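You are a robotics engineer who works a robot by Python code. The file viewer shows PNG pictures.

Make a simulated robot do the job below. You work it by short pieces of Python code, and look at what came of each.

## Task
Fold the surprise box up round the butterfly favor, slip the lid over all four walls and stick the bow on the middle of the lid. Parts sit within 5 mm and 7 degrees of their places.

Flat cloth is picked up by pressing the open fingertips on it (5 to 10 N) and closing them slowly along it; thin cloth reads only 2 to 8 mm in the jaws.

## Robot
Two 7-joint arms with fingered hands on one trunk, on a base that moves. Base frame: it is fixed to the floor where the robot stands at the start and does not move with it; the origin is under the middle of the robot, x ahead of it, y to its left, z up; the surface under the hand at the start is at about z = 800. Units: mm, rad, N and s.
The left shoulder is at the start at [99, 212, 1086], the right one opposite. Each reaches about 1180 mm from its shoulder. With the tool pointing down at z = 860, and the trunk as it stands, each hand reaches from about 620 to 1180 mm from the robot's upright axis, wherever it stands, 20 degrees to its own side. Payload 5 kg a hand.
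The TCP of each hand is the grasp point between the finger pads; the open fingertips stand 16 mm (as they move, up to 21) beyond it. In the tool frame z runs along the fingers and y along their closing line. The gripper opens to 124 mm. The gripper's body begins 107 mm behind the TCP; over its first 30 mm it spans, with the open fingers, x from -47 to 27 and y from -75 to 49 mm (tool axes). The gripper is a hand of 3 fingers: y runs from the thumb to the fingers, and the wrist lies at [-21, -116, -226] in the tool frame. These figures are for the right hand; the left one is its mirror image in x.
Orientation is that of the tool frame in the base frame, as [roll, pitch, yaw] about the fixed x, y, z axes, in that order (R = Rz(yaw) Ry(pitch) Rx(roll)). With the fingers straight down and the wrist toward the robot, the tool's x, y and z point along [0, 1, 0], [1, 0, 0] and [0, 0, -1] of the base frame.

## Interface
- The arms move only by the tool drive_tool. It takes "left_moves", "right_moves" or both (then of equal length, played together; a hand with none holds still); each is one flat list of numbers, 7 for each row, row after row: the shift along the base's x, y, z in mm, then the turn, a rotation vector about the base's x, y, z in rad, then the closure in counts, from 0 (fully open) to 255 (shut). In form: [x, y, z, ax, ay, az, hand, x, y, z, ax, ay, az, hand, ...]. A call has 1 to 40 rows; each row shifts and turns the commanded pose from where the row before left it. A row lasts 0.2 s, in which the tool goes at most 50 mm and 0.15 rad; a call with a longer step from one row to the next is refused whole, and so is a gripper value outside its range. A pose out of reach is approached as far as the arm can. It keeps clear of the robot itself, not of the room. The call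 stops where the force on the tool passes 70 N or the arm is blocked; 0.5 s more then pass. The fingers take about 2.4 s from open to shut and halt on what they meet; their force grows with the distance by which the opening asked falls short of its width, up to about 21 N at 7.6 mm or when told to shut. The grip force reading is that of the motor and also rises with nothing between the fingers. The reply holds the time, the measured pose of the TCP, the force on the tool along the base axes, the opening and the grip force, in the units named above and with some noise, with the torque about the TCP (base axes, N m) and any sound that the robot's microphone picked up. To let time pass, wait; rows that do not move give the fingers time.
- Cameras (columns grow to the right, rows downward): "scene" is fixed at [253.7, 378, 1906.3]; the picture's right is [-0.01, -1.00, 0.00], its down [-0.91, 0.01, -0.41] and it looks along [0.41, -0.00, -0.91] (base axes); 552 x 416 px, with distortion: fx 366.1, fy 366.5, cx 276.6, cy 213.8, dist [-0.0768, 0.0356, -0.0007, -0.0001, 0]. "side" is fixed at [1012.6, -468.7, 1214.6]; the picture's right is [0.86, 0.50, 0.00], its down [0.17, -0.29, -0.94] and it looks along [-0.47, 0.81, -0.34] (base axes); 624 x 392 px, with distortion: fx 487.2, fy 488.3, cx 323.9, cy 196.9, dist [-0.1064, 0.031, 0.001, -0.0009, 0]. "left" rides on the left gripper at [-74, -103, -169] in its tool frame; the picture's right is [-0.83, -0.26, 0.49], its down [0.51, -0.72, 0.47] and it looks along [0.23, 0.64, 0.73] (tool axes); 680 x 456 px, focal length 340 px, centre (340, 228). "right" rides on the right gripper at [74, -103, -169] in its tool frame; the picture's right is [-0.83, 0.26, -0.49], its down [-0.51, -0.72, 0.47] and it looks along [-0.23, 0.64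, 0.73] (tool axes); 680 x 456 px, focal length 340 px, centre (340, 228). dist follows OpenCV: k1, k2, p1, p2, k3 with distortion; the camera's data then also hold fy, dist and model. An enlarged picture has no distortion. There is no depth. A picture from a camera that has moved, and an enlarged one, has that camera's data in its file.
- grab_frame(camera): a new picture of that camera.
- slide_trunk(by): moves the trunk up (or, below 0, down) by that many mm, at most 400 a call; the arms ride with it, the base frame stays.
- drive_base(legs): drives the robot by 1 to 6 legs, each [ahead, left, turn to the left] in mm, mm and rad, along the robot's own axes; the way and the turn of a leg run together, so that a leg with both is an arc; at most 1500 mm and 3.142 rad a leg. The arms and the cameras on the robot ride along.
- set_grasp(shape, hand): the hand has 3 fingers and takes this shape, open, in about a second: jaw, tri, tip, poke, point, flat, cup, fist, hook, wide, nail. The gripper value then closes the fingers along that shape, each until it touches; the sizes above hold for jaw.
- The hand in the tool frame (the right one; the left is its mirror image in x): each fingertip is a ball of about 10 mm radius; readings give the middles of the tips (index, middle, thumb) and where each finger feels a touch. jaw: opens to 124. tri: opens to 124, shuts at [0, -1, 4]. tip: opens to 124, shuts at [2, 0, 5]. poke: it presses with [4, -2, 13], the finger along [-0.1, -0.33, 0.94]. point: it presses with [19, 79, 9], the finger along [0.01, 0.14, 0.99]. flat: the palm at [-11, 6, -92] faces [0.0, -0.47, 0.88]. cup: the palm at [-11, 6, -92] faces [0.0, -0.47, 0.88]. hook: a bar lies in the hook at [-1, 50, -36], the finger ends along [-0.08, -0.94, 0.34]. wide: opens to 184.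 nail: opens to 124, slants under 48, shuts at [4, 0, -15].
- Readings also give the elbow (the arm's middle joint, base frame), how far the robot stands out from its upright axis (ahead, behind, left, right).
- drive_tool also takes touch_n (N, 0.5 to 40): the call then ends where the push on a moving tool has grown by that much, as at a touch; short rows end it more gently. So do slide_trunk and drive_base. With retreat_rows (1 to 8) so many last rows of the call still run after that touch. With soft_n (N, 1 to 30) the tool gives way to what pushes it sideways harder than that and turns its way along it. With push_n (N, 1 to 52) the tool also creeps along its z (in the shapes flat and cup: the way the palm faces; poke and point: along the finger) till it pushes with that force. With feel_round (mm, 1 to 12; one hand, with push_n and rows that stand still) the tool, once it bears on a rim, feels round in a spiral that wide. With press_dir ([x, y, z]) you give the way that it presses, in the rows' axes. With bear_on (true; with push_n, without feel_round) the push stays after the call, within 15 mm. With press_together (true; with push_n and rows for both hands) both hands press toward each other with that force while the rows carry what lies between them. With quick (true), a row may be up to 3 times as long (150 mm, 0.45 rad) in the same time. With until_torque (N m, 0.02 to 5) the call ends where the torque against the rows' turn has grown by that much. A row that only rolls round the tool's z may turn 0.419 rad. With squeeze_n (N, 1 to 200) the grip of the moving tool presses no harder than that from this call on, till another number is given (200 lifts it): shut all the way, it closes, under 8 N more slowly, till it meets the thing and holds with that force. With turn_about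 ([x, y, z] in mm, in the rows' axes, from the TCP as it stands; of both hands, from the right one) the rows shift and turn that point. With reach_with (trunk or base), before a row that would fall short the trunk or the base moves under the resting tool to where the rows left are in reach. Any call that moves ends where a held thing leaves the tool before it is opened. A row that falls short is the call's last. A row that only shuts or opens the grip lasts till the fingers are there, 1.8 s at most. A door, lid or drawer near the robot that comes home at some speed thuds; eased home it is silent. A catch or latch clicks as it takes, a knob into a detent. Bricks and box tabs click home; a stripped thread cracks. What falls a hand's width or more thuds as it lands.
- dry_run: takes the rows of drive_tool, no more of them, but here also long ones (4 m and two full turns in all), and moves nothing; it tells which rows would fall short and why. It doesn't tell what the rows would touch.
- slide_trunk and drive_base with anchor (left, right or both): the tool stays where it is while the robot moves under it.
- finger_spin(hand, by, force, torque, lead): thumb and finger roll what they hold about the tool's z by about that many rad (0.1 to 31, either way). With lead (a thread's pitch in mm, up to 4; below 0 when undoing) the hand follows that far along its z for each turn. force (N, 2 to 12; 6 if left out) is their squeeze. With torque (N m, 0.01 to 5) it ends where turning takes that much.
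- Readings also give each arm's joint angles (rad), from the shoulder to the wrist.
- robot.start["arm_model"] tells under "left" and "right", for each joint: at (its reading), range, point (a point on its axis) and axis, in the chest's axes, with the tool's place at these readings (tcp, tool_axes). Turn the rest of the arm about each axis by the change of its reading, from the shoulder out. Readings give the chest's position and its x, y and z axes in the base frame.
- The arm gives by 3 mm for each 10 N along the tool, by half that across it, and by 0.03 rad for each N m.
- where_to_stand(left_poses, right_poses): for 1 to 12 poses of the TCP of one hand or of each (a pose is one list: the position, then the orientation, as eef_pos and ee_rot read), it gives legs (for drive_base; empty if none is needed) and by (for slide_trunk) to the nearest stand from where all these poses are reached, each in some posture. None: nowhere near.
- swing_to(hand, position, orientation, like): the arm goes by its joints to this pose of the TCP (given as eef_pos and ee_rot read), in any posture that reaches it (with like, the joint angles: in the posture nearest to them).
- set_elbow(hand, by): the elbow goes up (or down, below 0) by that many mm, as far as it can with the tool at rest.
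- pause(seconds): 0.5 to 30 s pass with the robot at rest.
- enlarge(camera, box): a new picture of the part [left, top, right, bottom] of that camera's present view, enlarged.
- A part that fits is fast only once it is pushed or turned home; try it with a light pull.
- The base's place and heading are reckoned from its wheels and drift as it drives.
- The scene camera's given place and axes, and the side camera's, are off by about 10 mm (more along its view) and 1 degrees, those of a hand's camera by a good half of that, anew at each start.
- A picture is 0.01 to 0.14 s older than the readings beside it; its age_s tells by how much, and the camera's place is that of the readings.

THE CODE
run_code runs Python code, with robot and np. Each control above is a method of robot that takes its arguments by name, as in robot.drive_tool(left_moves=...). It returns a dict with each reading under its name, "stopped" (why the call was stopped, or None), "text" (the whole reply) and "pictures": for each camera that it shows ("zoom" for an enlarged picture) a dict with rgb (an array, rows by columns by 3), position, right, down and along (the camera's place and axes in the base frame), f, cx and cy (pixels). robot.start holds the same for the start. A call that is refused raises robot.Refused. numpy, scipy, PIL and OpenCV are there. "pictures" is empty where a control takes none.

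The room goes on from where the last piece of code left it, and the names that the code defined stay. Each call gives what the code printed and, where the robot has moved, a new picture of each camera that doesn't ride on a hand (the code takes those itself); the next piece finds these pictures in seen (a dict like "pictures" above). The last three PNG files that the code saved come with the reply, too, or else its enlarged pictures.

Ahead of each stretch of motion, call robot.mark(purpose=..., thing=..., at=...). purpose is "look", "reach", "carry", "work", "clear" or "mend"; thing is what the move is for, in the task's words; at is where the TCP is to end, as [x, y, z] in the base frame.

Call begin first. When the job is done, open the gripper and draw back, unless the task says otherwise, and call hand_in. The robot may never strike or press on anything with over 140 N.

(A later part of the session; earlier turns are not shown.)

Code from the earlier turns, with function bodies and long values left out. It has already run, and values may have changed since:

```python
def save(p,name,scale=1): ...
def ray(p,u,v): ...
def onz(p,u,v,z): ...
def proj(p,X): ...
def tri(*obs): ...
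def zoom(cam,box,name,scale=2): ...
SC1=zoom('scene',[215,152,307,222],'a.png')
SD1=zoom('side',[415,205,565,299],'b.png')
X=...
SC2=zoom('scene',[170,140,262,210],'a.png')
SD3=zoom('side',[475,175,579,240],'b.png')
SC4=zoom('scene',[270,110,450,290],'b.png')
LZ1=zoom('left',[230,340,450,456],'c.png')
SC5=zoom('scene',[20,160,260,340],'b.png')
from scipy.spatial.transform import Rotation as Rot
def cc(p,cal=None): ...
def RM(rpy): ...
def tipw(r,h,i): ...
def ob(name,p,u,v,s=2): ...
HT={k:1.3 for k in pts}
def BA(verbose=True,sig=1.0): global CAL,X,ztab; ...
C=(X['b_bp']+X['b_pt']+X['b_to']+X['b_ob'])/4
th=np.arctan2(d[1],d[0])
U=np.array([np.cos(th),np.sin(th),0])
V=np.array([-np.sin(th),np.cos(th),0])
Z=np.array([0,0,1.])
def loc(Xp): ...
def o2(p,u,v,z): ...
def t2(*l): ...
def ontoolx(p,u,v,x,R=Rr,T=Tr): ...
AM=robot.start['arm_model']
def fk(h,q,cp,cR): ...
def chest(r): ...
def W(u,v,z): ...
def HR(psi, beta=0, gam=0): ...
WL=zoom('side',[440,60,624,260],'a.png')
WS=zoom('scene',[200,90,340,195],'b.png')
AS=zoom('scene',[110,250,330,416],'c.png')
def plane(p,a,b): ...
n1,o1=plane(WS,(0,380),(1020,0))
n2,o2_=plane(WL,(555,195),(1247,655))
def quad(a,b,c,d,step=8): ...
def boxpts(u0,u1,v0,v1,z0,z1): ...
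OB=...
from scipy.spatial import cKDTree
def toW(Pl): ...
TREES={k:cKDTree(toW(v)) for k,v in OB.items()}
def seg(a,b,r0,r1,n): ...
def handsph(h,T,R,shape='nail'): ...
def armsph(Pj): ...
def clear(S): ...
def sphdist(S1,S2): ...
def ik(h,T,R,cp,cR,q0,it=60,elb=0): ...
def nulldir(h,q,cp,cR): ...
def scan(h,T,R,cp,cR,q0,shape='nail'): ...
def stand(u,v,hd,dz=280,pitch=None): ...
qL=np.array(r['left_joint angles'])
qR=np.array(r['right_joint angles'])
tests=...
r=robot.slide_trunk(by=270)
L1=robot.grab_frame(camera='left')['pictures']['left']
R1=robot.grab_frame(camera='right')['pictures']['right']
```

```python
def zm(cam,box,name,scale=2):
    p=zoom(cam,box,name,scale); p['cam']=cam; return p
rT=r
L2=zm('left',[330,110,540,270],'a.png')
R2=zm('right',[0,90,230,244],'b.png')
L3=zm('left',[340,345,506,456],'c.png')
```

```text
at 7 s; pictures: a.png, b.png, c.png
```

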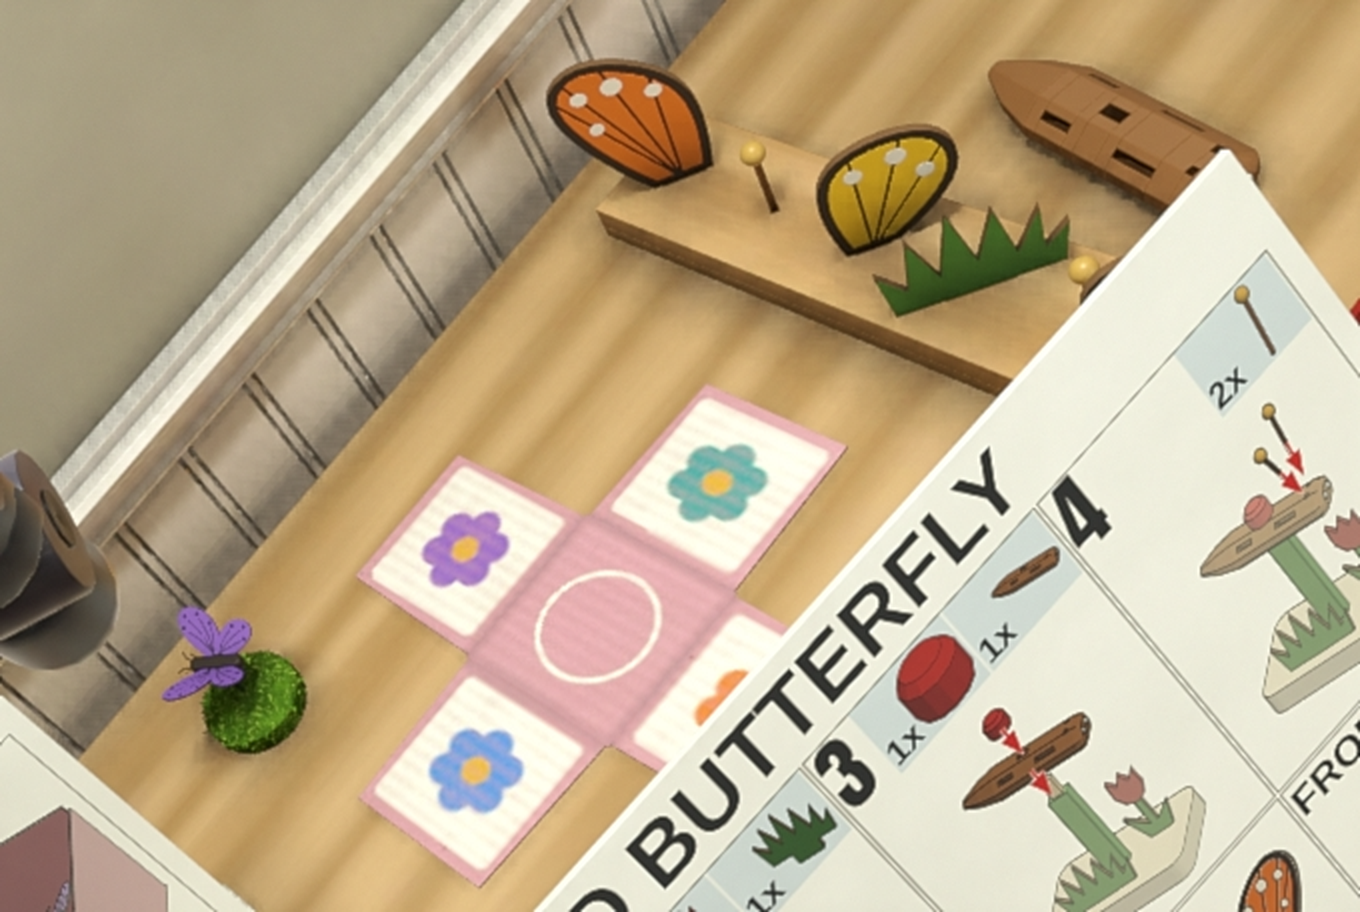

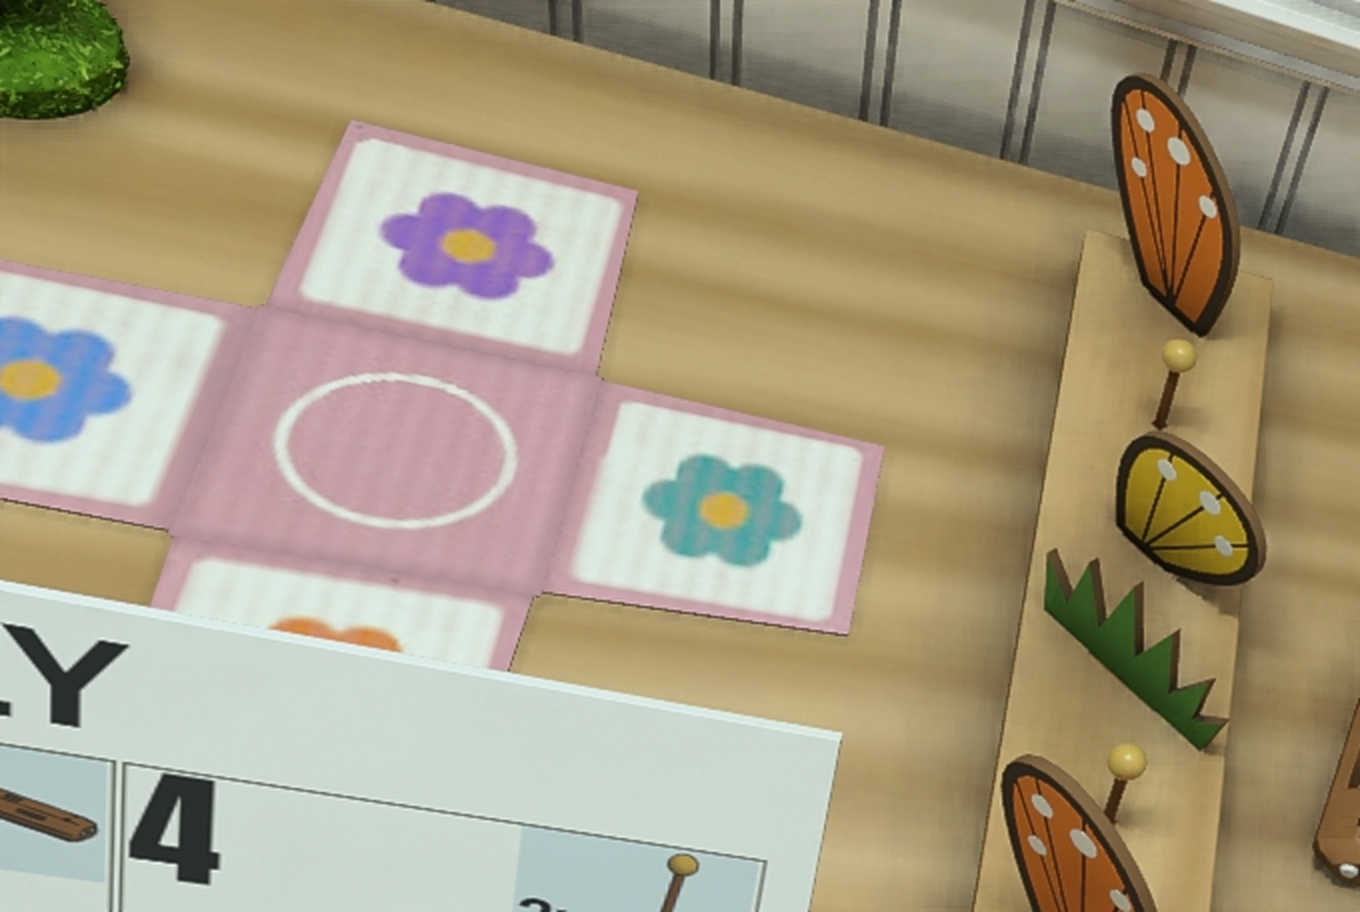

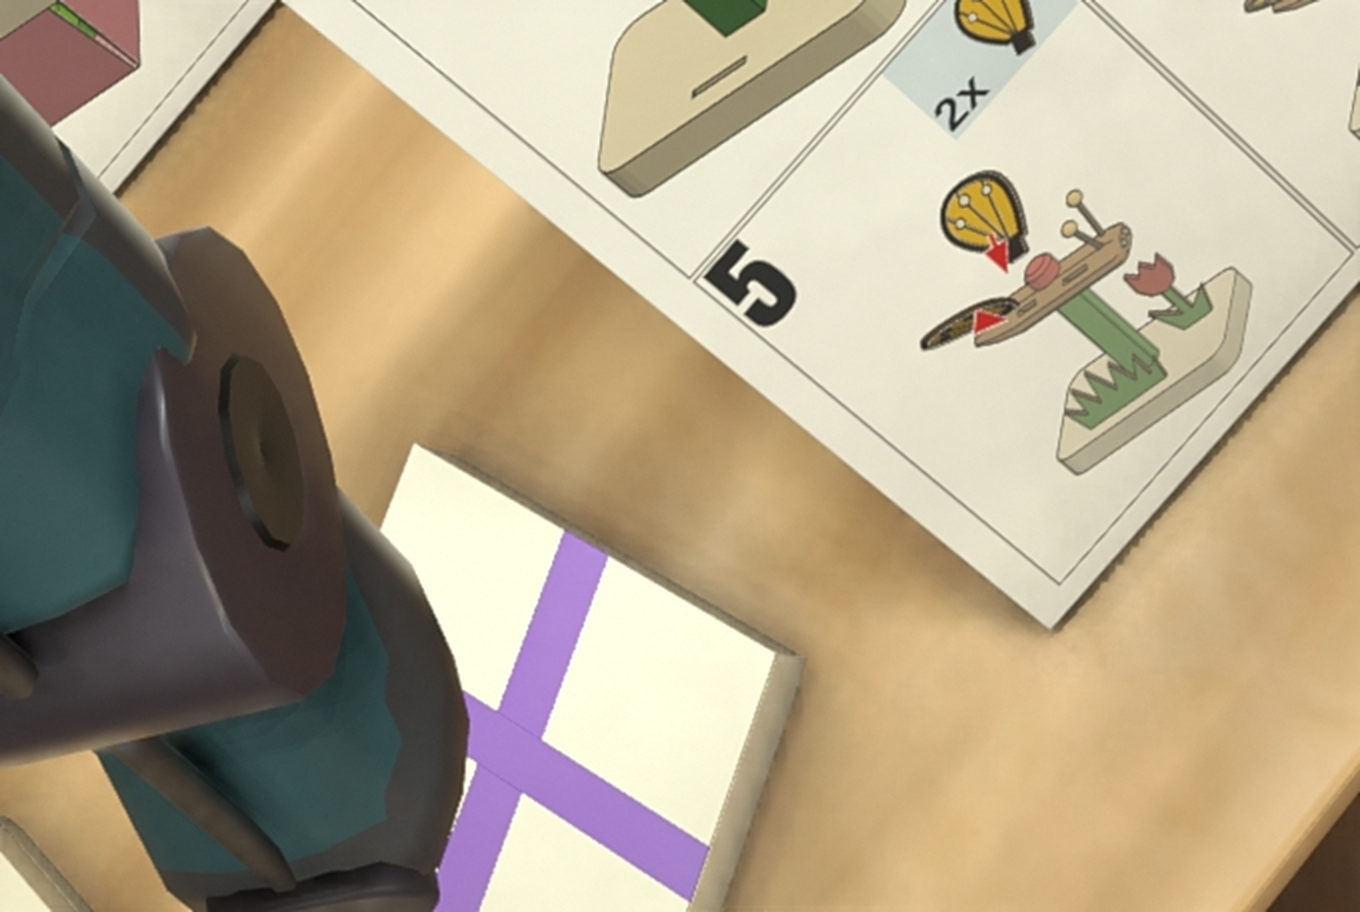

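```python
for n,l in {'pur_l':[(L2,358,576),(R2,352,121)],'pur_r':[(L2,458,457),(R2,638,192)],'teal_far':[(L2,707,385),(R2,884,446),(SC1,889,222)],'teal_near':[(L2,846,446),(R2,848,634)],
 'blue_far':[(L2,360,798)],'blue_near':[(L2,482,885)],'fblue':[(L2,475,769),(R2,29,380)],'fpur':[(L2,465,549),(R2,468,245)],'fteal':[(L2,717,482),(R2,724,510)],
 'b_pt':[(R2,599,377)],'b_to':[(R2,538,594)],'b_ob':[(R2,171,533),(L2,609,745)],'psTR':[(L2,1225,152),(R2,841,737)],
 'ball1':[(SC4,314,178),(SD1,1168,578),(L2,753,153),(R2,1179,355)],'ball2':[(SC4,419,356),(SD1,234,530),(L2,1083,269),(R2,1126,761)],
 'lidB':[(SC5,759,630),(L3,414,443)],'psBL':[(LZ1,1187,613),(L3,1052,628)],'rackFL':[(L2,597,210),(R2,1087,231),(SC4,222,143)],
 'fav_head':[(SC2,478,364),(SD3,660,350),(L2,196,662)],'fav_tail':[(SC2,550,398),(SD3,575,374),(L2,238,662)]}.items():
    for o in l: ob(n,*o)
HT['teal_far']=1.3
BA(False)
C=(X['b_bp']+X['b_pt']+X['b_to']+X['b_ob'])/4
d=(X['pur_l']+X['pur_r'])/2-C; d2=(X['blue_far']+X['blue_near']-X['teal_far']-X['teal_near']); print(np.degrees(np.arctan2(d[1],d[0])),np.degrees(np.arctan2(d2[1],d2[0]))-90)
th=np.arctan2(d2[1],d2[0])-np.pi/2
U=np.array([np.cos(th),np.sin(th),0]);V=np.array([-np.sin(th),np.cos(th),0]); print(C,np.degrees(th))
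for n in X: print(n,X[n],loc(X[n]))
zl=X['lidB'][2]
print('lid corners',[loc(o2(p,u,v,zl)) for p,u,v in [(SC5,641,735),(SC5,759,630),(L3,774,654),(L3,510,750)]], loc(o2(L3,805,658,ztab)))
print('rack items',[loc(o2(L2,u,v,821.5)) for u,v in [(849,254),(897,316),(1066,257),(655,186),(1005,382)]])
TREES={k:cKDTree(toW(v)) for k,v in OB.items()}
cpT,cRT=chest(rT)
def stand(u,v,hd):
    a=th+np.radians(hd); Rz=Rot.from_euler('z',a).as_matrix()
    return W(u,v,0)+Rz@cpT, Rz@cRT
qLs=np.array([1.6,0.4,1.6,1.5,-1.5,-1.0,0.5]); qRs=np.array([1.6,0.4,-1.6,1.5,1.5,-1.0,-0.5])
tests={'L fav pick':('left',W(123,123,813),HR(0)),'L fav place':('left',W(0,0,815),HR(-36)),'R teal':('right',W(0,-103,799),HR(90)),'R blue':('right',W(0,105,799),HR(90,3)),'R pur':('right',W(105,0,799),HR(10)),'R or':('right',W(-105,0,799),HR(180)),'L lid':('left',W(-297,410,815),HR(-20)),'L lidp':('left',W(0,0,880),HR(0)),'R bow':('right',W(-320,-337,840),HR(-25)),'R bowp':('right',W(0,0,900),HR(90))}
for st in [(-780,-100,0),(-720,-100,0),(-720,-180,0),(-720,-30,0),(-700,-100,-15)]:
    cp,cR=stand(*st); print(st)
    for n,(h,T,R) in tests.items():
        o=scan(h,T,R,cp,cR,qLs if h=='left' else qRs)
        if not o: print('  ',n,'no ik'); continue
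        b=max(o,key=lambda a:min(a[2].values()))
        print('  ',n,'hand',min(clear(handsph(h,T,R)).values()),'best',loc(b[1]).round(),min(b[2].values()),'ok z from',min([a[1][2].round() for a in o if min(a[2].values())>15],default=None),b[3])
```

```text
scene [ -1.38   1.22 -10.48] [ 1.32 -0.19  0.13]
side [ 1.1  -1.86 -4.7 ] [0.02 0.49 0.04]
left [-4.67 -3.15 -4.15] [-0.23 -0.21 -0.23]
right [-1.16 -1.72 -2.43] [-0.36  0.36  0.44]
ztab 798.343663224422 cost 42.50992952191206
24.868063585384977 24.90502172151764
[858.19 434.22 799.56] 24.90502172151764
blue_far [839.87 569.65 799.56] [ 40.42 130.55 799.56]
blue_near [766.53 534.85 799.77] [-40.76 129.87 799.77]
pur_l [959.24 525.65 799.57] [130.16  40.37 799.57]
pur_r [993.62 452.4  799.33] [130.5  -40.54 799.33]
teal_near [875.99 299.07 799.77] [ -40.77 -130.08  799.77]
b_bp [879.65 493.63 799.62] [ 44.49  44.84 799.62]
b_pt [917.73 412.46 799.53] [ 44.84 -44.81 799.53]
b_to [836.48 374.73 799.58] [-44.74 -44.82 799.58]
b_ob [798.89 456.07 799.52] [-44.58  44.79 799.52]
fblue [821.22 514.04 799.62] [  0.08  87.96 799.62]
fpur [937.93 471.29 799.62] [ 87.94   0.04 799.62]
for [778.1  397.   799.74] [-88.32  -0.04 799.74]
fteal [895.84 354.79 799.48] [  0.71 -87.91 799.48]
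circ [857.91 434.45 799.74] [ -0.15   0.32 799.74]
blkFL [755.16  21.25 827.68] [-267.35 -331.18  827.68]
blkFR [751.19 -47.81 827.94] [-300.03 -392.15  827.94]
blkNR [662.42 -42.68 827.84] [-378.39 -350.11  827.84]
blkNL [666.21  26.9  827.64] [-345.65 -288.6   827.64]
blkNLb [667.17  25.75 798.63] [-345.27 -290.05  798.63]
blkFLb [755.24  20.82 798.15] [-267.46 -331.61  798.15]
blkNRb [662.74 -43.29 799.06] [-378.36 -350.8   799.06]
red [824.13  48.73 814.17] [-193.22 -335.3   814.17]
knot [708.79 -10.27 842.49] [-322.68 -340.24  842.49]
rackNR [678.2   79.33 819.27] [-312.7  -246.09  819.27]
psTR [ 704.33  208.62 1065.53] [-234.55 -139.83 1065.53]
psBR [564.31 150.73 802.88] [-385.93 -133.37  802.88]
psTL [ 544.83  596.88 1066.  ] [-215.71  279.49 1066.  ]
ssTR [ 794.4   630.33 1066.26] [  24.73  204.73 1066.26]
ssTL [ 620.46 1013.92 1065.05] [  28.5   625.9  1065.05]
ssBL [484.29 950.73 805.94] [-121.61  625.93  805.94]
lidA [417.91 728.55 838.49] [-275.39  452.36  838.49]
Ri [ 671.91   34.71 1020.81] [-337.2  -283.92 1020.81]
Rm [ 672.2     9.29 1019.87] [-347.63 -307.09 1019.87]
Rt [ 527.45   24.68 1023.03] [-472.44 -232.18 1023.03]
Lt [ 350.43  483.61 1107.04] [-439.74  258.62 1107.04]
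Li [ 493.14  474.96 1104.76] [-313.94  190.67 1104.76]
teal_far [949.68 333.17 799.67] [  40.43 -130.19  799.67]
ball1 [1006.75  263.18  859.67] [  62.72 -217.7   859.67]
ball2 [849.27 193.68 859.9 ] [-109.38 -214.42  859.9 ]
lidB [481.47 655.98 851.29] [-248.29  359.78  851.29]
psBL [401.7  538.56 821.86] [-370.1   286.87  821.86]
rackFL [1071.97  330.19  818.26] [ 150.09 -184.38  818.26]
fav_head [924.35 608.92 846.92] [133.58 130.59 846.92]
fav_tail [912.23 587.93 846.68] [113.75 116.65 846.68]
lid corners [array([-279.66,  449.38,  851.29]), array([-248.59,  359.52,  851.29]), array([-337.11,  330.32,  851.29]), array([-307.61,  389.04,  851.29])] [-330.83  335.03  798.34]
rack items [array([  10.31, -207.55,  821.5 ]), array([ -31.19, -186.94,  821.5 ]), array([ -77.85, -241.31,  821.5 ]), array([ 127.48, -206.38,  821.5 ]), array([ -93.62, -176.14,  821.5 ])]
(-780, -100, 0)
   L fav pick no ik
   L fav place hand 83.0 best [-513.  125.  950.] -55.0 ok z from None [ 0.66  0.03 -0.1   1.4   0.4  -1.3  -0.53]
   R teal hand 0.0 best [-349. -431. 1142.] 76.0 ok z from 1026.0 [ 1.25  0.33 -1.33  0.93  1.76 -1.03 -1.22]
   R blue hand 63.0 best [-304. -207. 1247.] 59.0 ok z from 1192.0 [ 1.57 -0.17 -2.37  0.57  2.86 -0.76 -1.38]
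   R pur hand 25.0 best [-288. -241. 1301.] 76.0 ok z from 1146.0 [ 1.7  -0.11 -2.57  0.85  1.43 -0.4   1.27]
   R or hand 50.0 best [-309. -180. 1255.] 57.0 ok z from 1195.0 [ 1.6  -0.24 -2.57  0.57  2.74 -1.51 -2.64]
   L lid hand 82.0 best [-824.  372.  964.] 101.0 ok z from 891.0 [-0.05  0.54  0.42  1.88  0.93 -1.25 -0.54]
   L lidp hand 56.0 best [-404.  355. 1148.] -19.0 ok z from None [ 1.2   0.6  -1.3   1.58  0.55 -1.15  1.07]
   R bow hand 81.0 best [-836. -380.  894.] 182.0 ok z from 894.0 [-0.04  0.15 -0.09  2.31 -0.22 -1.51  0.55]
   R bowp hand 112.0 best [-288. -383. 1297.] 139.0 ok z from 1070.0 [ 1.66  0.22 -1.96  1.02  2.34 -0.78 -1.15]
(-720, -100, 0)
   L fav pick no ik
   L fav place hand 83.0 best [-498.  190.  933.] -48.0 ok z from None [ 0.56  0.18 -0.25  1.59  0.49 -1.29 -0.36]
   R teal hand 0.0 best [-325. -481. 1113.] 76.0 ok z from 994.0 [ 1.15  0.43 -1.25  1.2   1.6  -1.02 -1.05]
   R blue hand 63.0 best [-227. -247. 1301.] 111.0 ok z from 1095.0 [ 1.69 -0.08 -2.41  0.95  2.86 -0.53 -1.31]
   R pur hand 25.0 best [-221. -263. 1342.] 108.0 ok z from 1031.0 [ 1.79 -0.06 -2.57  1.13  1.06 -0.45  1.69]
   R or hand 50.0 best [-232. -211. 1314.] 105.0 ok z from 1111.0 [ 1.73 -0.17 -2.55  0.94  2.74 -1.3  -2.55]
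   L lid hand 82.0 best [-818.  349.  963.] 101.0 ok z from 885.0 [-0.17  0.48  0.52  1.98  0.96 -1.27 -0.59]
   L lidp hand 56.0 best [-372.  382. 1136.] -24.0 ok z from None [ 1.13  0.67 -1.28  1.76  0.49 -1.23  1.14]
   R bow hand 81.0 best [-836. -415.  915.] 182.0 ok z from 915.0 [-0.18  0.23 -0.12  2.41 -0.23 -1.49  0.64]
   R bowp hand 112.0 best [-265. -444. 1206.] 139.0 ok z from 1019.0 [ 1.42  0.36 -1.51  1.28  1.74 -0.92 -0.83]
(-720, -180, 0)
   L fav pick no ik
   L fav place hand 83.0 best [-509.  102.  927.] -49.0 ok z from None [ 0.53  0.15 -0.05  1.58  0.51 -1.36 -0.55]
   R teal hand 0.0 best [-308. -504. 1108.] 76.0 ok z from 998.0 [ 1.17  0.31 -1.26  1.14  1.54 -1.   -0.98]
   R blue hand 63.0 best [-247. -255. 1272.] 93.0 ok z from 1112.0 [ 1.63 -0.24 -2.42  0.74  2.86 -0.6  -1.25]
   R pur hand 25.0 best [-234. -279. 1320.] 100.0 ok z from 1048.0 [ 1.74 -0.2  -2.57  0.98  1.24 -0.48  1.57]
   R or hand 50.0 best [-256. -225. 1279.] 86.0 ok z from 1143.0 [ 1.65 -0.31 -2.57  0.72  2.79 -1.4  -2.52]
   L lid hand 82.0 best [-809.  312.  989.] 101.0 ok z from 896.0 [-0.17  0.58  0.58  1.83  1.09 -1.24 -0.69]
   L lidp hand 56.0 best [-423.  340. 1118.] -31.0 ok z from None [ 0.99  0.76 -1.08  1.78  0.51 -1.19  0.97]
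   R bow hand 81.0 best [-838. -390.  903.] 182.0 ok z from 902.0 [-0.17  0.02 -0.24  2.39 -0.44 -1.49  0.56]
   R bowp hand 112.0 best [-251. -457. 1202.] 139.0 ok z from 1025.0 [ 1.42  0.21 -1.52  1.17  1.71 -0.91 -0.78]
(-720, -30, 0)
   L fav pick no ik
   L fav place hand 83.0 best [-500.  172.  925.] -49.0 ok z from None [ 0.55 -0.01 -0.2   1.57  0.32 -1.32 -0.41]
   R teal hand 0.0 best [-342. -453. 1120.] 76.0 ok z from 996.0 [ 1.14  0.53 -1.23  1.22  1.66 -1.05 -1.14]
   R blue hand 63.0 best [-221. -235. 1316.] 117.0 ok z from 1090.0 [ 1.73  0.04 -2.41  1.07  2.86 -0.51 -1.38]
   R pur hand 25.0 best [-219. -261. 1344.] 108.0 ok z from 1026.0 [ 1.79  0.09 -2.51  1.22  0.92 -0.46  1.7 ]
   R or hand 50.0 best [-221. -197. 1332.] 111.0 ok z from 1130.0 [ 1.77 -0.05 -2.55  1.07  2.69 -1.26 -2.57]
   L lid no ik
   L lidp hand 56.0 best [-328.  407. 1155.] -10.0 ok z from None [ 1.25  0.56 -1.43  1.72  0.5  -1.25  1.27]
   R bow hand 81.0 best [-837. -455.  956.] 182.0 ok z from 956.0 [-0.22  0.47 -0.04  2.4  -0.03 -1.44  0.78]
   R bowp hand 112.0 best [-274. -427. 1238.] 139.0 ok z from 1015.0 [ 1.49  0.47 -1.64  1.33  1.89 -0.87 -0.92]
(-700, -100, -15)
   L fav pick no ik
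   L fav place no ik
   R teal hand 0.0 best [-341. -453. 1127.] 76.0 ok z from 1009.0 [ 1.24  0.15 -1.41  1.05  1.67 -1.04 -1.14]
   R blue hand 63.0 best [-269. -228. 1274.] 84.0 ok z from 1155.0 [ 1.62 -0.38 -2.42  0.76  2.86 -0.65 -1.35]
   R pur hand 25.0 best [-259. -253. 1319.] 90.0 ok z from 1078.0 [ 1.74 -0.34 -2.56  0.98  1.24 -0.42  1.47]
   R or hand 50.0 best [-273. -223. 1262.] 72.0 ok z from 1176.0 [ 1.59 -0.39 -2.37  0.75  2.49 -1.46 -2.51]
   L lid no ik
   L lidp no ik
   R bow hand 81.0 best [-842. -274.  896.] 182.0 ok z from 895.0 [-0.12  0.   -0.22  2.35 -0.28 -1.43  0.31]
   R bowp hand 112.0 best [-279. -416. 1252.] 139.0 ok z from 1045.0 [ 1.55  0.04 -1.77  1.14  2.   -0.85 -0.98]
at 7 s; pictures: none, as the robot has not moved
```

```python
qLs=qRs.copy()
tests['L fav pick2']=('left',W(123,123,813),HR(36)); tests['L fav place2']=('left',W(0,0,815),HR(0)); tests['L lidp90']=('left',W(0,0,880),HR(-90))
tests['R fav pick']=('right',W(123,123,813),HR(80)); tests['R fav place']=('right',W(0,0,815),HR(44))
for st in [(-740,-100,0),(-690,-80,0),(-690,0,0),(-700,-80,15)]:
    cp,cR=stand(*st); print(st)
    for n,(h,T,R) in tests.items():
        o=scan(h,T,R,cp,cR,qLs if h=='left' else qRs)
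        if not o: print('  ',n,'no ik'); continue
        b=max(o,key=lambda a:min(a[2].values()))
        print('  ',n,'hand',min(clear(handsph(h,T,R)).values()),'best',loc(b[1]).round(),min(b[2].values()),'ok z from',min([a[1][2].round() for a in o if min(a[2].values())>15],default=None),b[3])
KN=zm('side',[0,130,300,392],'a.png')
```

```text
(-740, -100, 0)
   L fav pick hand 1.0 best [-270.  284. 1355.] 2.0 ok z from None [ 1.82  0.41 -2.53  1.22  0.95 -0.37  1.56]
   L fav place hand 83.0 best [-271.  285. 1388.] 45.0 ok z from 1302.0 [ 1.89  0.41 -2.56  1.53  0.38 -0.19  1.69]
   R teal hand 0.0 best [-336. -464. 1115.] 76.0 ok z from 1005.0 [ 1.17  0.39 -1.23  1.12  1.61 -1.05 -1.1 ]
   R blue hand 63.0 best [-250. -238. 1286.] 96.0 ok z from 1122.0 [ 1.66 -0.1  -2.4   0.85  2.86 -0.6  -1.33]
   R pur hand 25.0 best [-242. -260. 1328.] 98.0 ok z from 1062.0 [ 1.76 -0.07 -2.55  1.04  1.15 -0.44  1.56]
   R or hand 50.0 best [-255. -202. 1300.] 94.0 ok z from 1158.0 [ 1.7  -0.19 -2.57  0.84  2.75 -1.36 -2.58]
   L lid hand 82.0 best [-708.  591. 1333.] 101.0 ok z from 1333.0 [ 2.    1.6  -2.57  1.95  0.9  -0.24  0.41]
   L lidp hand 56.0 best [-269.  256. 1449.] 63.0 ok z from 1262.0 [ 2.02  0.35 -2.56  1.7   0.71 -0.66  2.01]
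   R bow hand 81.0 best [-836. -403.  906.] 182.0 ok z from 906.0 [-0.13  0.2  -0.11  2.38 -0.22 -1.5   0.61]
   R bowp hand 112.0 best [-272. -430. 1233.] 139.0 ok z from 1031.0 [ 1.49  0.33 -1.63  1.2   1.88 -0.87 -0.91]
   L fav pick2 hand 17.0 best [-252.  224. 1357.] 55.0 ok z from 1217.0 [ 1.82  0.28 -2.57  1.18  1.17 -0.76  1.99]
   L fav place2 hand 52.0 best [-259.  247. 1394.] 31.0 ok z from 1342.0 [ 1.9   0.33 -2.56  1.61  0.61 -0.65  2.07]
   L lidp90 hand 38.0 best [-276.  298. 1379.] 43.0 ok z from 1184.0 [ 1.87  0.45 -2.39  1.27  2.86 -0.66 -1.6 ]
   R fav pick no ik
   R fav place hand 100.0 best [-239. -326. 1379.] 73.0 ok z from 1003.0 [ 1.86  0.07 -2.55  1.38  0.65 -0.17  1.57]
(-690, -80, 0)
   L fav pick hand 1.0 best [-231.  330. 1363.] -3.0 ok z from None [ 1.83  0.47 -2.48  1.41  0.74 -0.49  1.73]
   L fav place hand 83.0 best [-227.  320. 1387.] 54.0 ok z from 1268.0 [ 1.89  0.45 -2.53  1.67  0.32 -0.31  1.72]
   R teal hand 0.0 best [-312. -496. 1114.] 76.0 ok z from 981.0 [ 1.13  0.51 -1.27  1.32  1.59 -1.   -1.01]
   R blue hand 63.0 best [-192. -253. 1324.] 129.0 ok z from 1041.0 [ 1.74 -0.03 -2.43  1.11  2.86 -0.44 -1.31]
   R pur hand 25.0 best [-189. -284. 1347.] 120.0 ok z from 1036.0 [ 1.79  0.03 -2.49  1.26  0.89 -0.54  1.78]
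   R or hand 50.0 best [-195. -219. 1335.] 122.0 ok z from 1055.0 [ 1.77 -0.11 -2.53  1.11  2.7  -1.21 -2.5 ]
   L lid hand 82.0 best [-705.  610. 1329.] 101.0 ok z from 1329.0 [ 1.89  1.7  -2.49  2.05  0.72 -0.28  0.52]
   L lidp hand 56.0 best [-220.  279. 1451.] 66.0 ok z from 1220.0 [ 2.03  0.35 -2.54  1.83  0.64 -0.77  2.1 ]
   R bow hand 81.0 best [-836. -446.  940.] 182.0 ok z from 940.0 [-0.26  0.34 -0.11  2.46 -0.18 -1.46  0.73]
   R bowp hand 112.0 best [-247. -459. 1207.] 139.0 ok z from 990.0 [ 1.41  0.43 -1.53  1.4   1.71 -0.9  -0.77]
   L fav pick2 hand 17.0 best [-205.  257. 1375.] 46.0 ok z from 1214.0 [ 1.86  0.31 -2.56  1.36  1.05 -0.83  2.15]
   L fav place2 hand 52.0 best [-210.  269. 1396.] 39.0 ok z from 1308.0 [ 1.9   0.33 -2.54  1.74  0.55 -0.76  2.15]
   L lidp90 hand 38.0 best [-231.  326. 1403.] 41.0 ok z from 1183.0 [ 1.92  0.47 -2.44  1.45  2.86 -0.53 -1.57]
   R fav pick hand 27.0 best [-234. -220. 1171.] 36.0 ok z from 1150.0 [ 1.34 -0.08 -1.43  0.54  1.77 -0.88 -1.03]
   R fav place hand 100.0 best [-191. -328. 1397.] 86.0 ok z from 987.0 [ 1.9   0.12 -2.57  1.55  0.32 -0.26  1.89]
(-690, 0, 0)
   L fav pick hand 1.0 best [-210.  354. 1364.] -5.0 ok z from None [ 1.83  0.35 -2.48  1.39  0.78 -0.55  1.8 ]
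   L fav place hand 83.0 best [-203.  324. 1394.] 61.0 ok z from 1261.0 [ 1.9   0.28 -2.54  1.64  0.34 -0.36  1.84]
   R teal hand 0.0 best [-335. -462. 1125.] 76.0 ok z from 1006.0 [ 1.12  0.62 -1.24  1.33  1.67 -1.02 -1.12]
   R blue hand 63.0 best [-190. -239. 1337.] 131.0 ok z from 1058.0 [ 1.77  0.11 -2.44  1.23  2.86 -0.42 -1.39]
   R pur hand 25.0 best [-193. -274. 1351.] 119.0 ok z from 1014.0 [ 1.8   0.18 -2.48  1.35  0.77 -0.52  1.78]
   R or hand 50.0 best [-189. -202. 1351.] 126.0 ok z from 1074.0 [ 1.81  0.02 -2.54  1.23  2.63 -1.18 -2.54]
   L lid hand 82.0 best [-642.  691. 1338.] 103.0 ok z from 1334.0 [ 2.03  1.57 -2.57  2.17  0.21 -0.4   1.11]
   L lidp hand 56.0 best [-204.  317. 1423.] 66.0 ok z from 1209.0 [ 1.96  0.27 -2.41  1.77  0.73 -0.86  2.03]
   R bow hand 81.0 best [-828. -504. 1017.] 182.0 ok z from 1017.0 [-0.33  0.66 -0.02  2.43  0.03 -1.36  0.95]
   R bowp hand 112.0 best [-262. -436. 1242.] 139.0 ok z from 988.0 [ 1.49  0.56 -1.65  1.46  1.86 -0.84 -0.89]
   L fav pick2 hand 17.0 best [-193.  281. 1368.] 40.0 ok z from 1263.0 [ 1.84  0.19 -2.54  1.32  1.12 -0.88  2.17]
   L fav place2 hand 52.0 best [-194.  274. 1396.] 41.0 ok z from 1270.0 [ 1.9   0.17 -2.53  1.68  0.65 -0.79  2.18]
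   L lidp90 hand 38.0 best [-211.  352. 1400.] 40.0 ok z from 1203.0 [ 1.91  0.34 -2.42  1.43  2.86 -0.47 -1.48]
   R fav pick hand 27.0 best [-231. -228. 1166.] 36.0 ok z from 1134.0 [ 1.34  0.11 -1.45  0.75  1.78 -0.88 -1.  ]
   R fav place hand 100.0 best [-204. -328. 1393.] 82.0 ok z from 975.0 [ 1.9   0.29 -2.55  1.61  0.28 -0.24  1.78]
(-700, -80, 15)
   L fav pick hand 1.0 best [-277.  277. 1352.] 3.0 ok z from None [ 1.81  0.09 -2.54  1.16  1.04 -0.35  1.51]
   L fav place hand 83.0 best [-276.  272. 1392.] 45.0 ok z from 1297.0 [ 1.89  0.08 -2.57  1.48  0.32 -0.16  1.81]
   R teal hand 0.0 best [-301. -514. 1098.] 76.0 ok z from 976.0 [ 0.9   0.77 -0.97  1.47  1.51 -1.01 -0.94]
   R blue hand 63.0 best [-151. -312. 1292.] 139.0 ok z from 1021.0 [ 1.66  0.39 -2.17  1.29  2.2  -0.43 -0.85]
   R pur hand 25.0 best [-145. -279. 1371.] 133.0 ok z from 1018.0 [ 1.85  0.3  -2.57  1.42  0.74 -0.58  1.99]
   R or hand 50.0 best [-147. -276. 1312.] 134.0 ok z from 1031.0 [ 1.71  0.31 -2.29  1.29  2.39 -1.2  -2.3 ]
   L lid hand 82.0 best [-839.  433. 1004.] 101.0 ok z from 1004.0 [ 0.03  0.73  0.03  1.95  0.98 -1.11 -0.42]
   L lidp hand 56.0 best [-277.  245. 1452.] 62.0 ok z from 1250.0 [ 2.02  0.03 -2.52  1.65  0.75 -0.62  2.02]
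   R bow no ik
   R bowp hand 112.0 best [-244. -470. 1141.] 139.0 ok z from 962.0 [ 1.12  0.7  -1.1   1.55  1.48 -1.04 -0.68]
   L fav pick2 hand 17.0 best [-263.  220. 1349.] 56.0 ok z from 1206.0 [ 1.8  -0.03 -2.57  1.11  1.24 -0.75  1.95]
   L fav place2 hand 52.0 best [-268.  241. 1394.] 29.0 ok z from 1369.0 [ 1.9   0.01 -2.53  1.56  0.66 -0.63  2.06]
   L lidp90 hand 38.0 best [-284.  297. 1371.] 43.0 ok z from 1194.0 [ 1.84  0.15 -2.35  1.21  2.86 -0.68 -1.59]
   R fav pick hand 27.0 best [-224. -262. 1098.] 36.0 ok z from 1082.0 [ 1.12  0.24 -0.91  0.88  1.27 -1.01 -0.83]
   R fav place hand 100.0 best [-151. -351. 1393.] 95.0 ok z from 984.0 [ 1.91  0.45 -2.56  1.68  0.3  -0.37  1.84]
at 7 s; pictures: a.png
```

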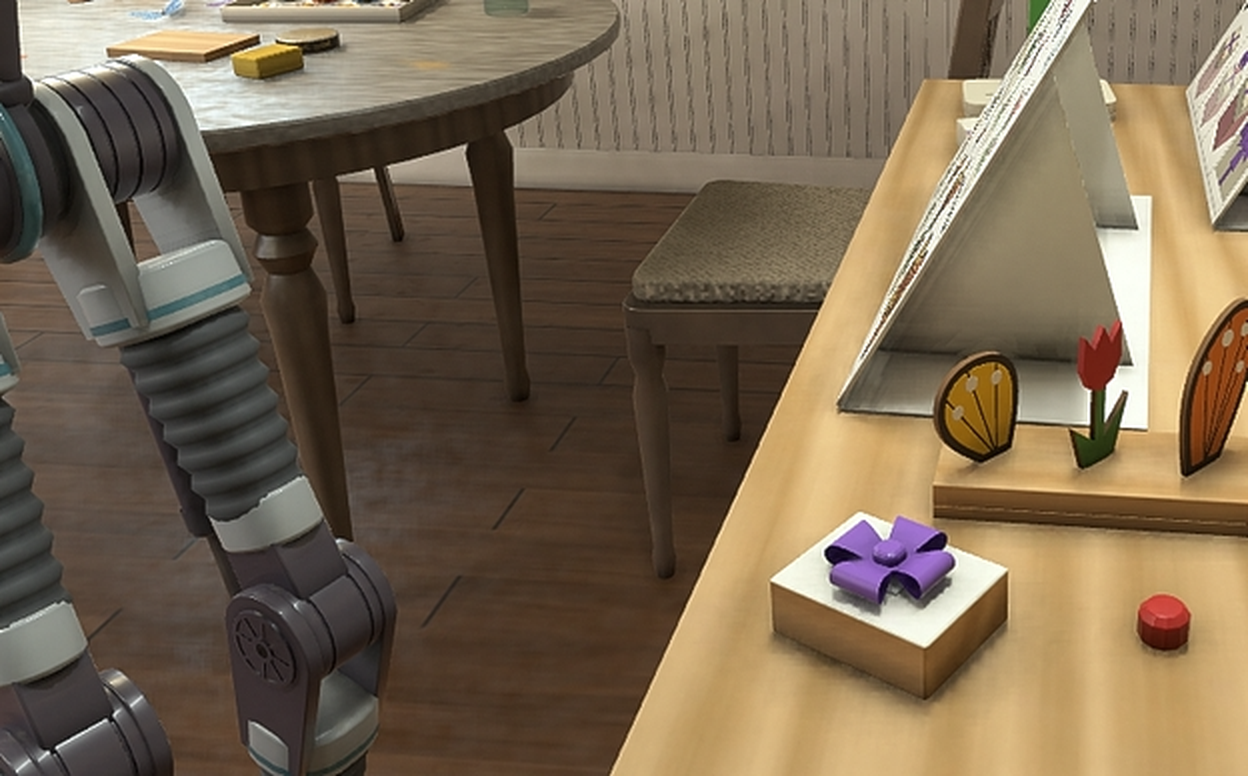

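```python
robot.mark(purpose='reach',thing='butterfly favor',at=[775,460,1293])
r=robot.drive_base(legs=[[312,10,0.6]]); print(r['text'])
print(loc([*r['robot x, y, heading'][:2],0]), loc(r['right_eef_pos']),loc(r['left_eef_pos']))
rD=r
L4=robot.grab_frame(camera='left')['pictures']['left']; L4['cam']='left'; save(L4,'a.png',2)
R4=robot.grab_frame(camera='right')['pictures']['right']; R4['cam']='right'; save(R4,'b.png',2)
```

```text
time_s: 8.9
left_eef_pos: [381.6, 740.3, 1375.8]
left_ee_rot: [-3.14, 0.005, 2.153]
left_wrist_force: [0.0, 0.7, -0.6]
left_moment: [-0.09, -0.01, -0.03]
left_gripper_width: 123.8
left_gripper_force: 0.0
left_shape: jaw
left_fingertips: [[-8.7, 70.6, 3.7], [16.1, 71.8, 5.0], [0.0, -72.1, 1.7]]
left_joint angles: [0.393, 1.325, 0.642, 2.217, 1.501, -1.843, 0.51]
left_elbow: [-30.1, 704.3, 1274.5]
right_eef_pos: [780.3, 455.7, 1292.2]
right_ee_rot: [-3.136, 0.003, 2.157]
right_wrist_force: [0.6, 0.7, -0.9]
right_moment: [-0.07, 0.03, 0.0]
right_gripper_width: 41.9
right_gripper_force: 0.1
right_shape: nail
right_fingertips: [[2.5, 30.5, -13.7], [-13.1, -4.0, -56.7], [2.4, -32.4, -15.6]]
right_joint angles: [1.611, 0.433, -1.03, 2.056, 0.96, -1.977, 1.288]
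right_elbow: [891.0, 34.2, 1310.8]
trunk travel left (down, up): [-545.0, 18.0]
robot x, y, heading: [290.4, 98.0, 0.586]
stands out: [687.0, 260.0, 769.0, 471.0]
chest position: [294.3, 104.4, 1366.1]
chest axes: [[0.8185, 0.5399, -0.1967], [-0.5508, 0.8346, -0.0011], [0.1636, 0.1092, 0.9805]]
[-656.57  -65.85    0.  ] [ -61.6    52.28 1292.2 ] [-303.37  478.31 1375.8 ]
at 9 s; pictures: scene, side, a.png, b.png
```

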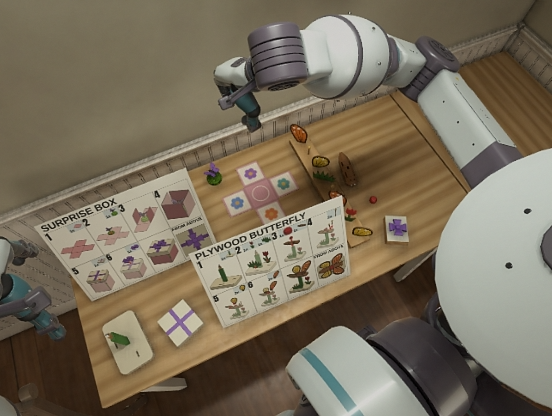

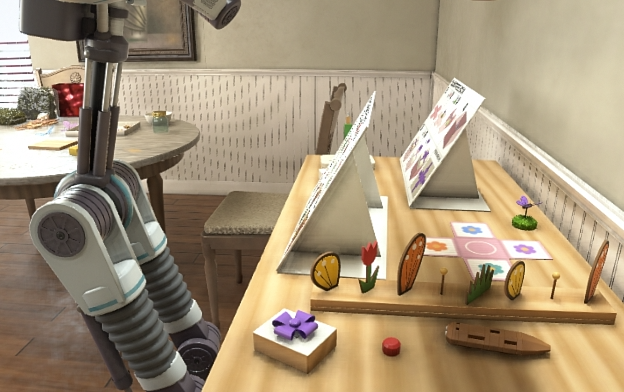

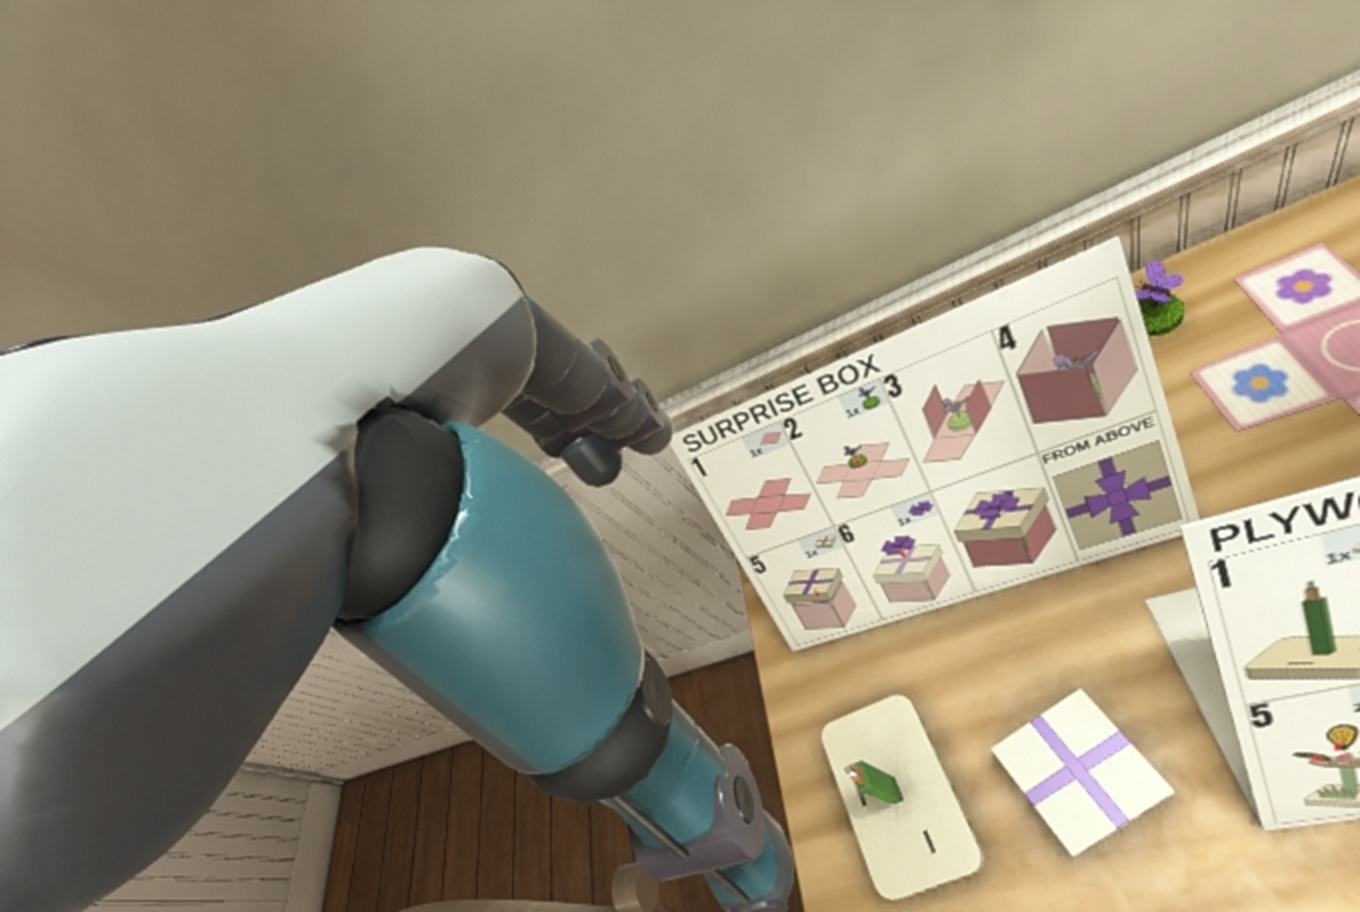

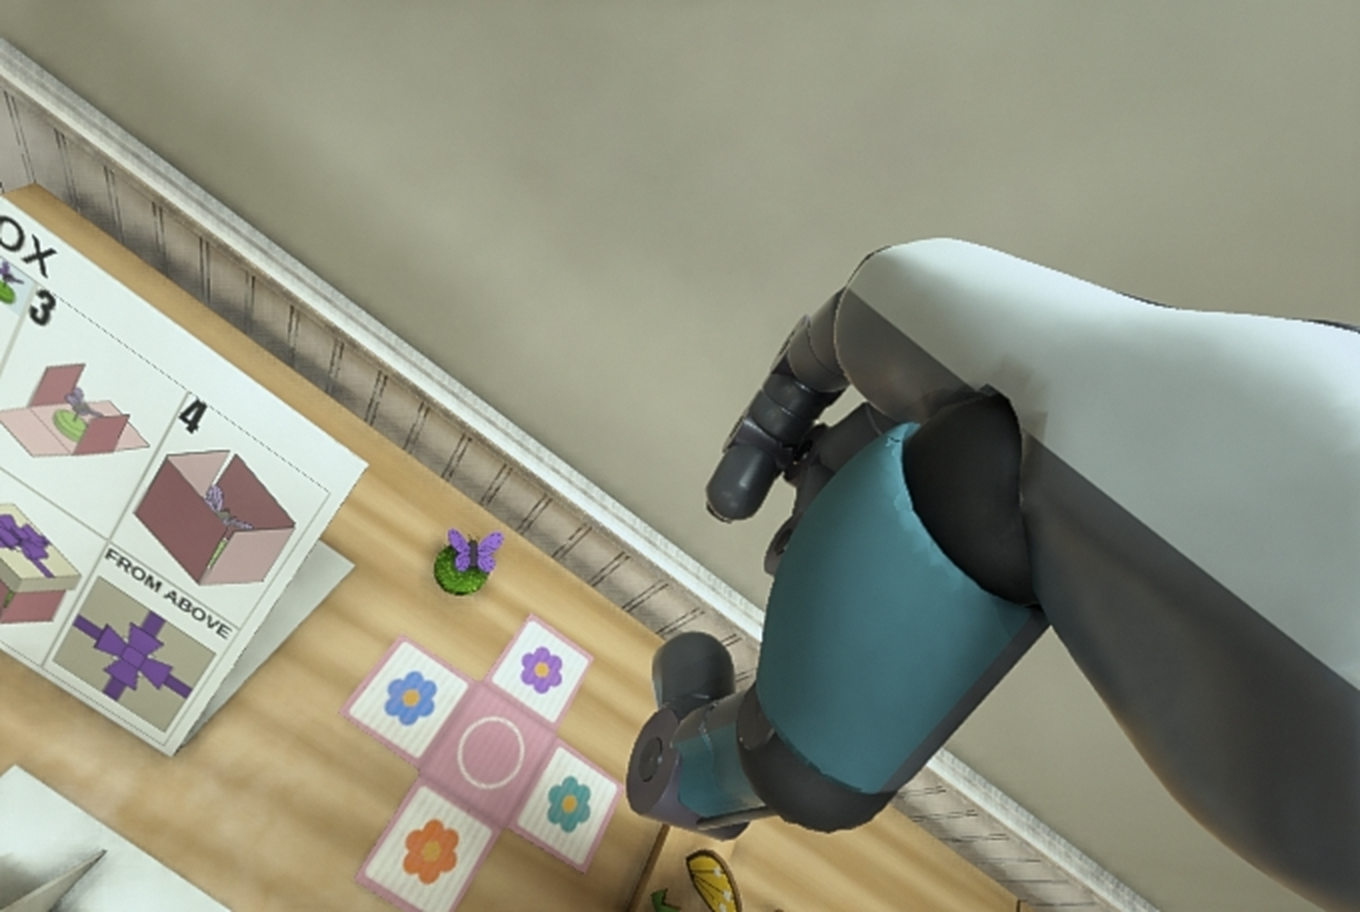

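```python
R5=zm('right',[130,250,430,456],'a.png')
L5=zm('left',[440,310,660,456],'b.png')
SC6=zm('scene',[135,285,227,355],'c.png')
```

```text
at 9 s; pictures: a.png, b.png, c.png
```

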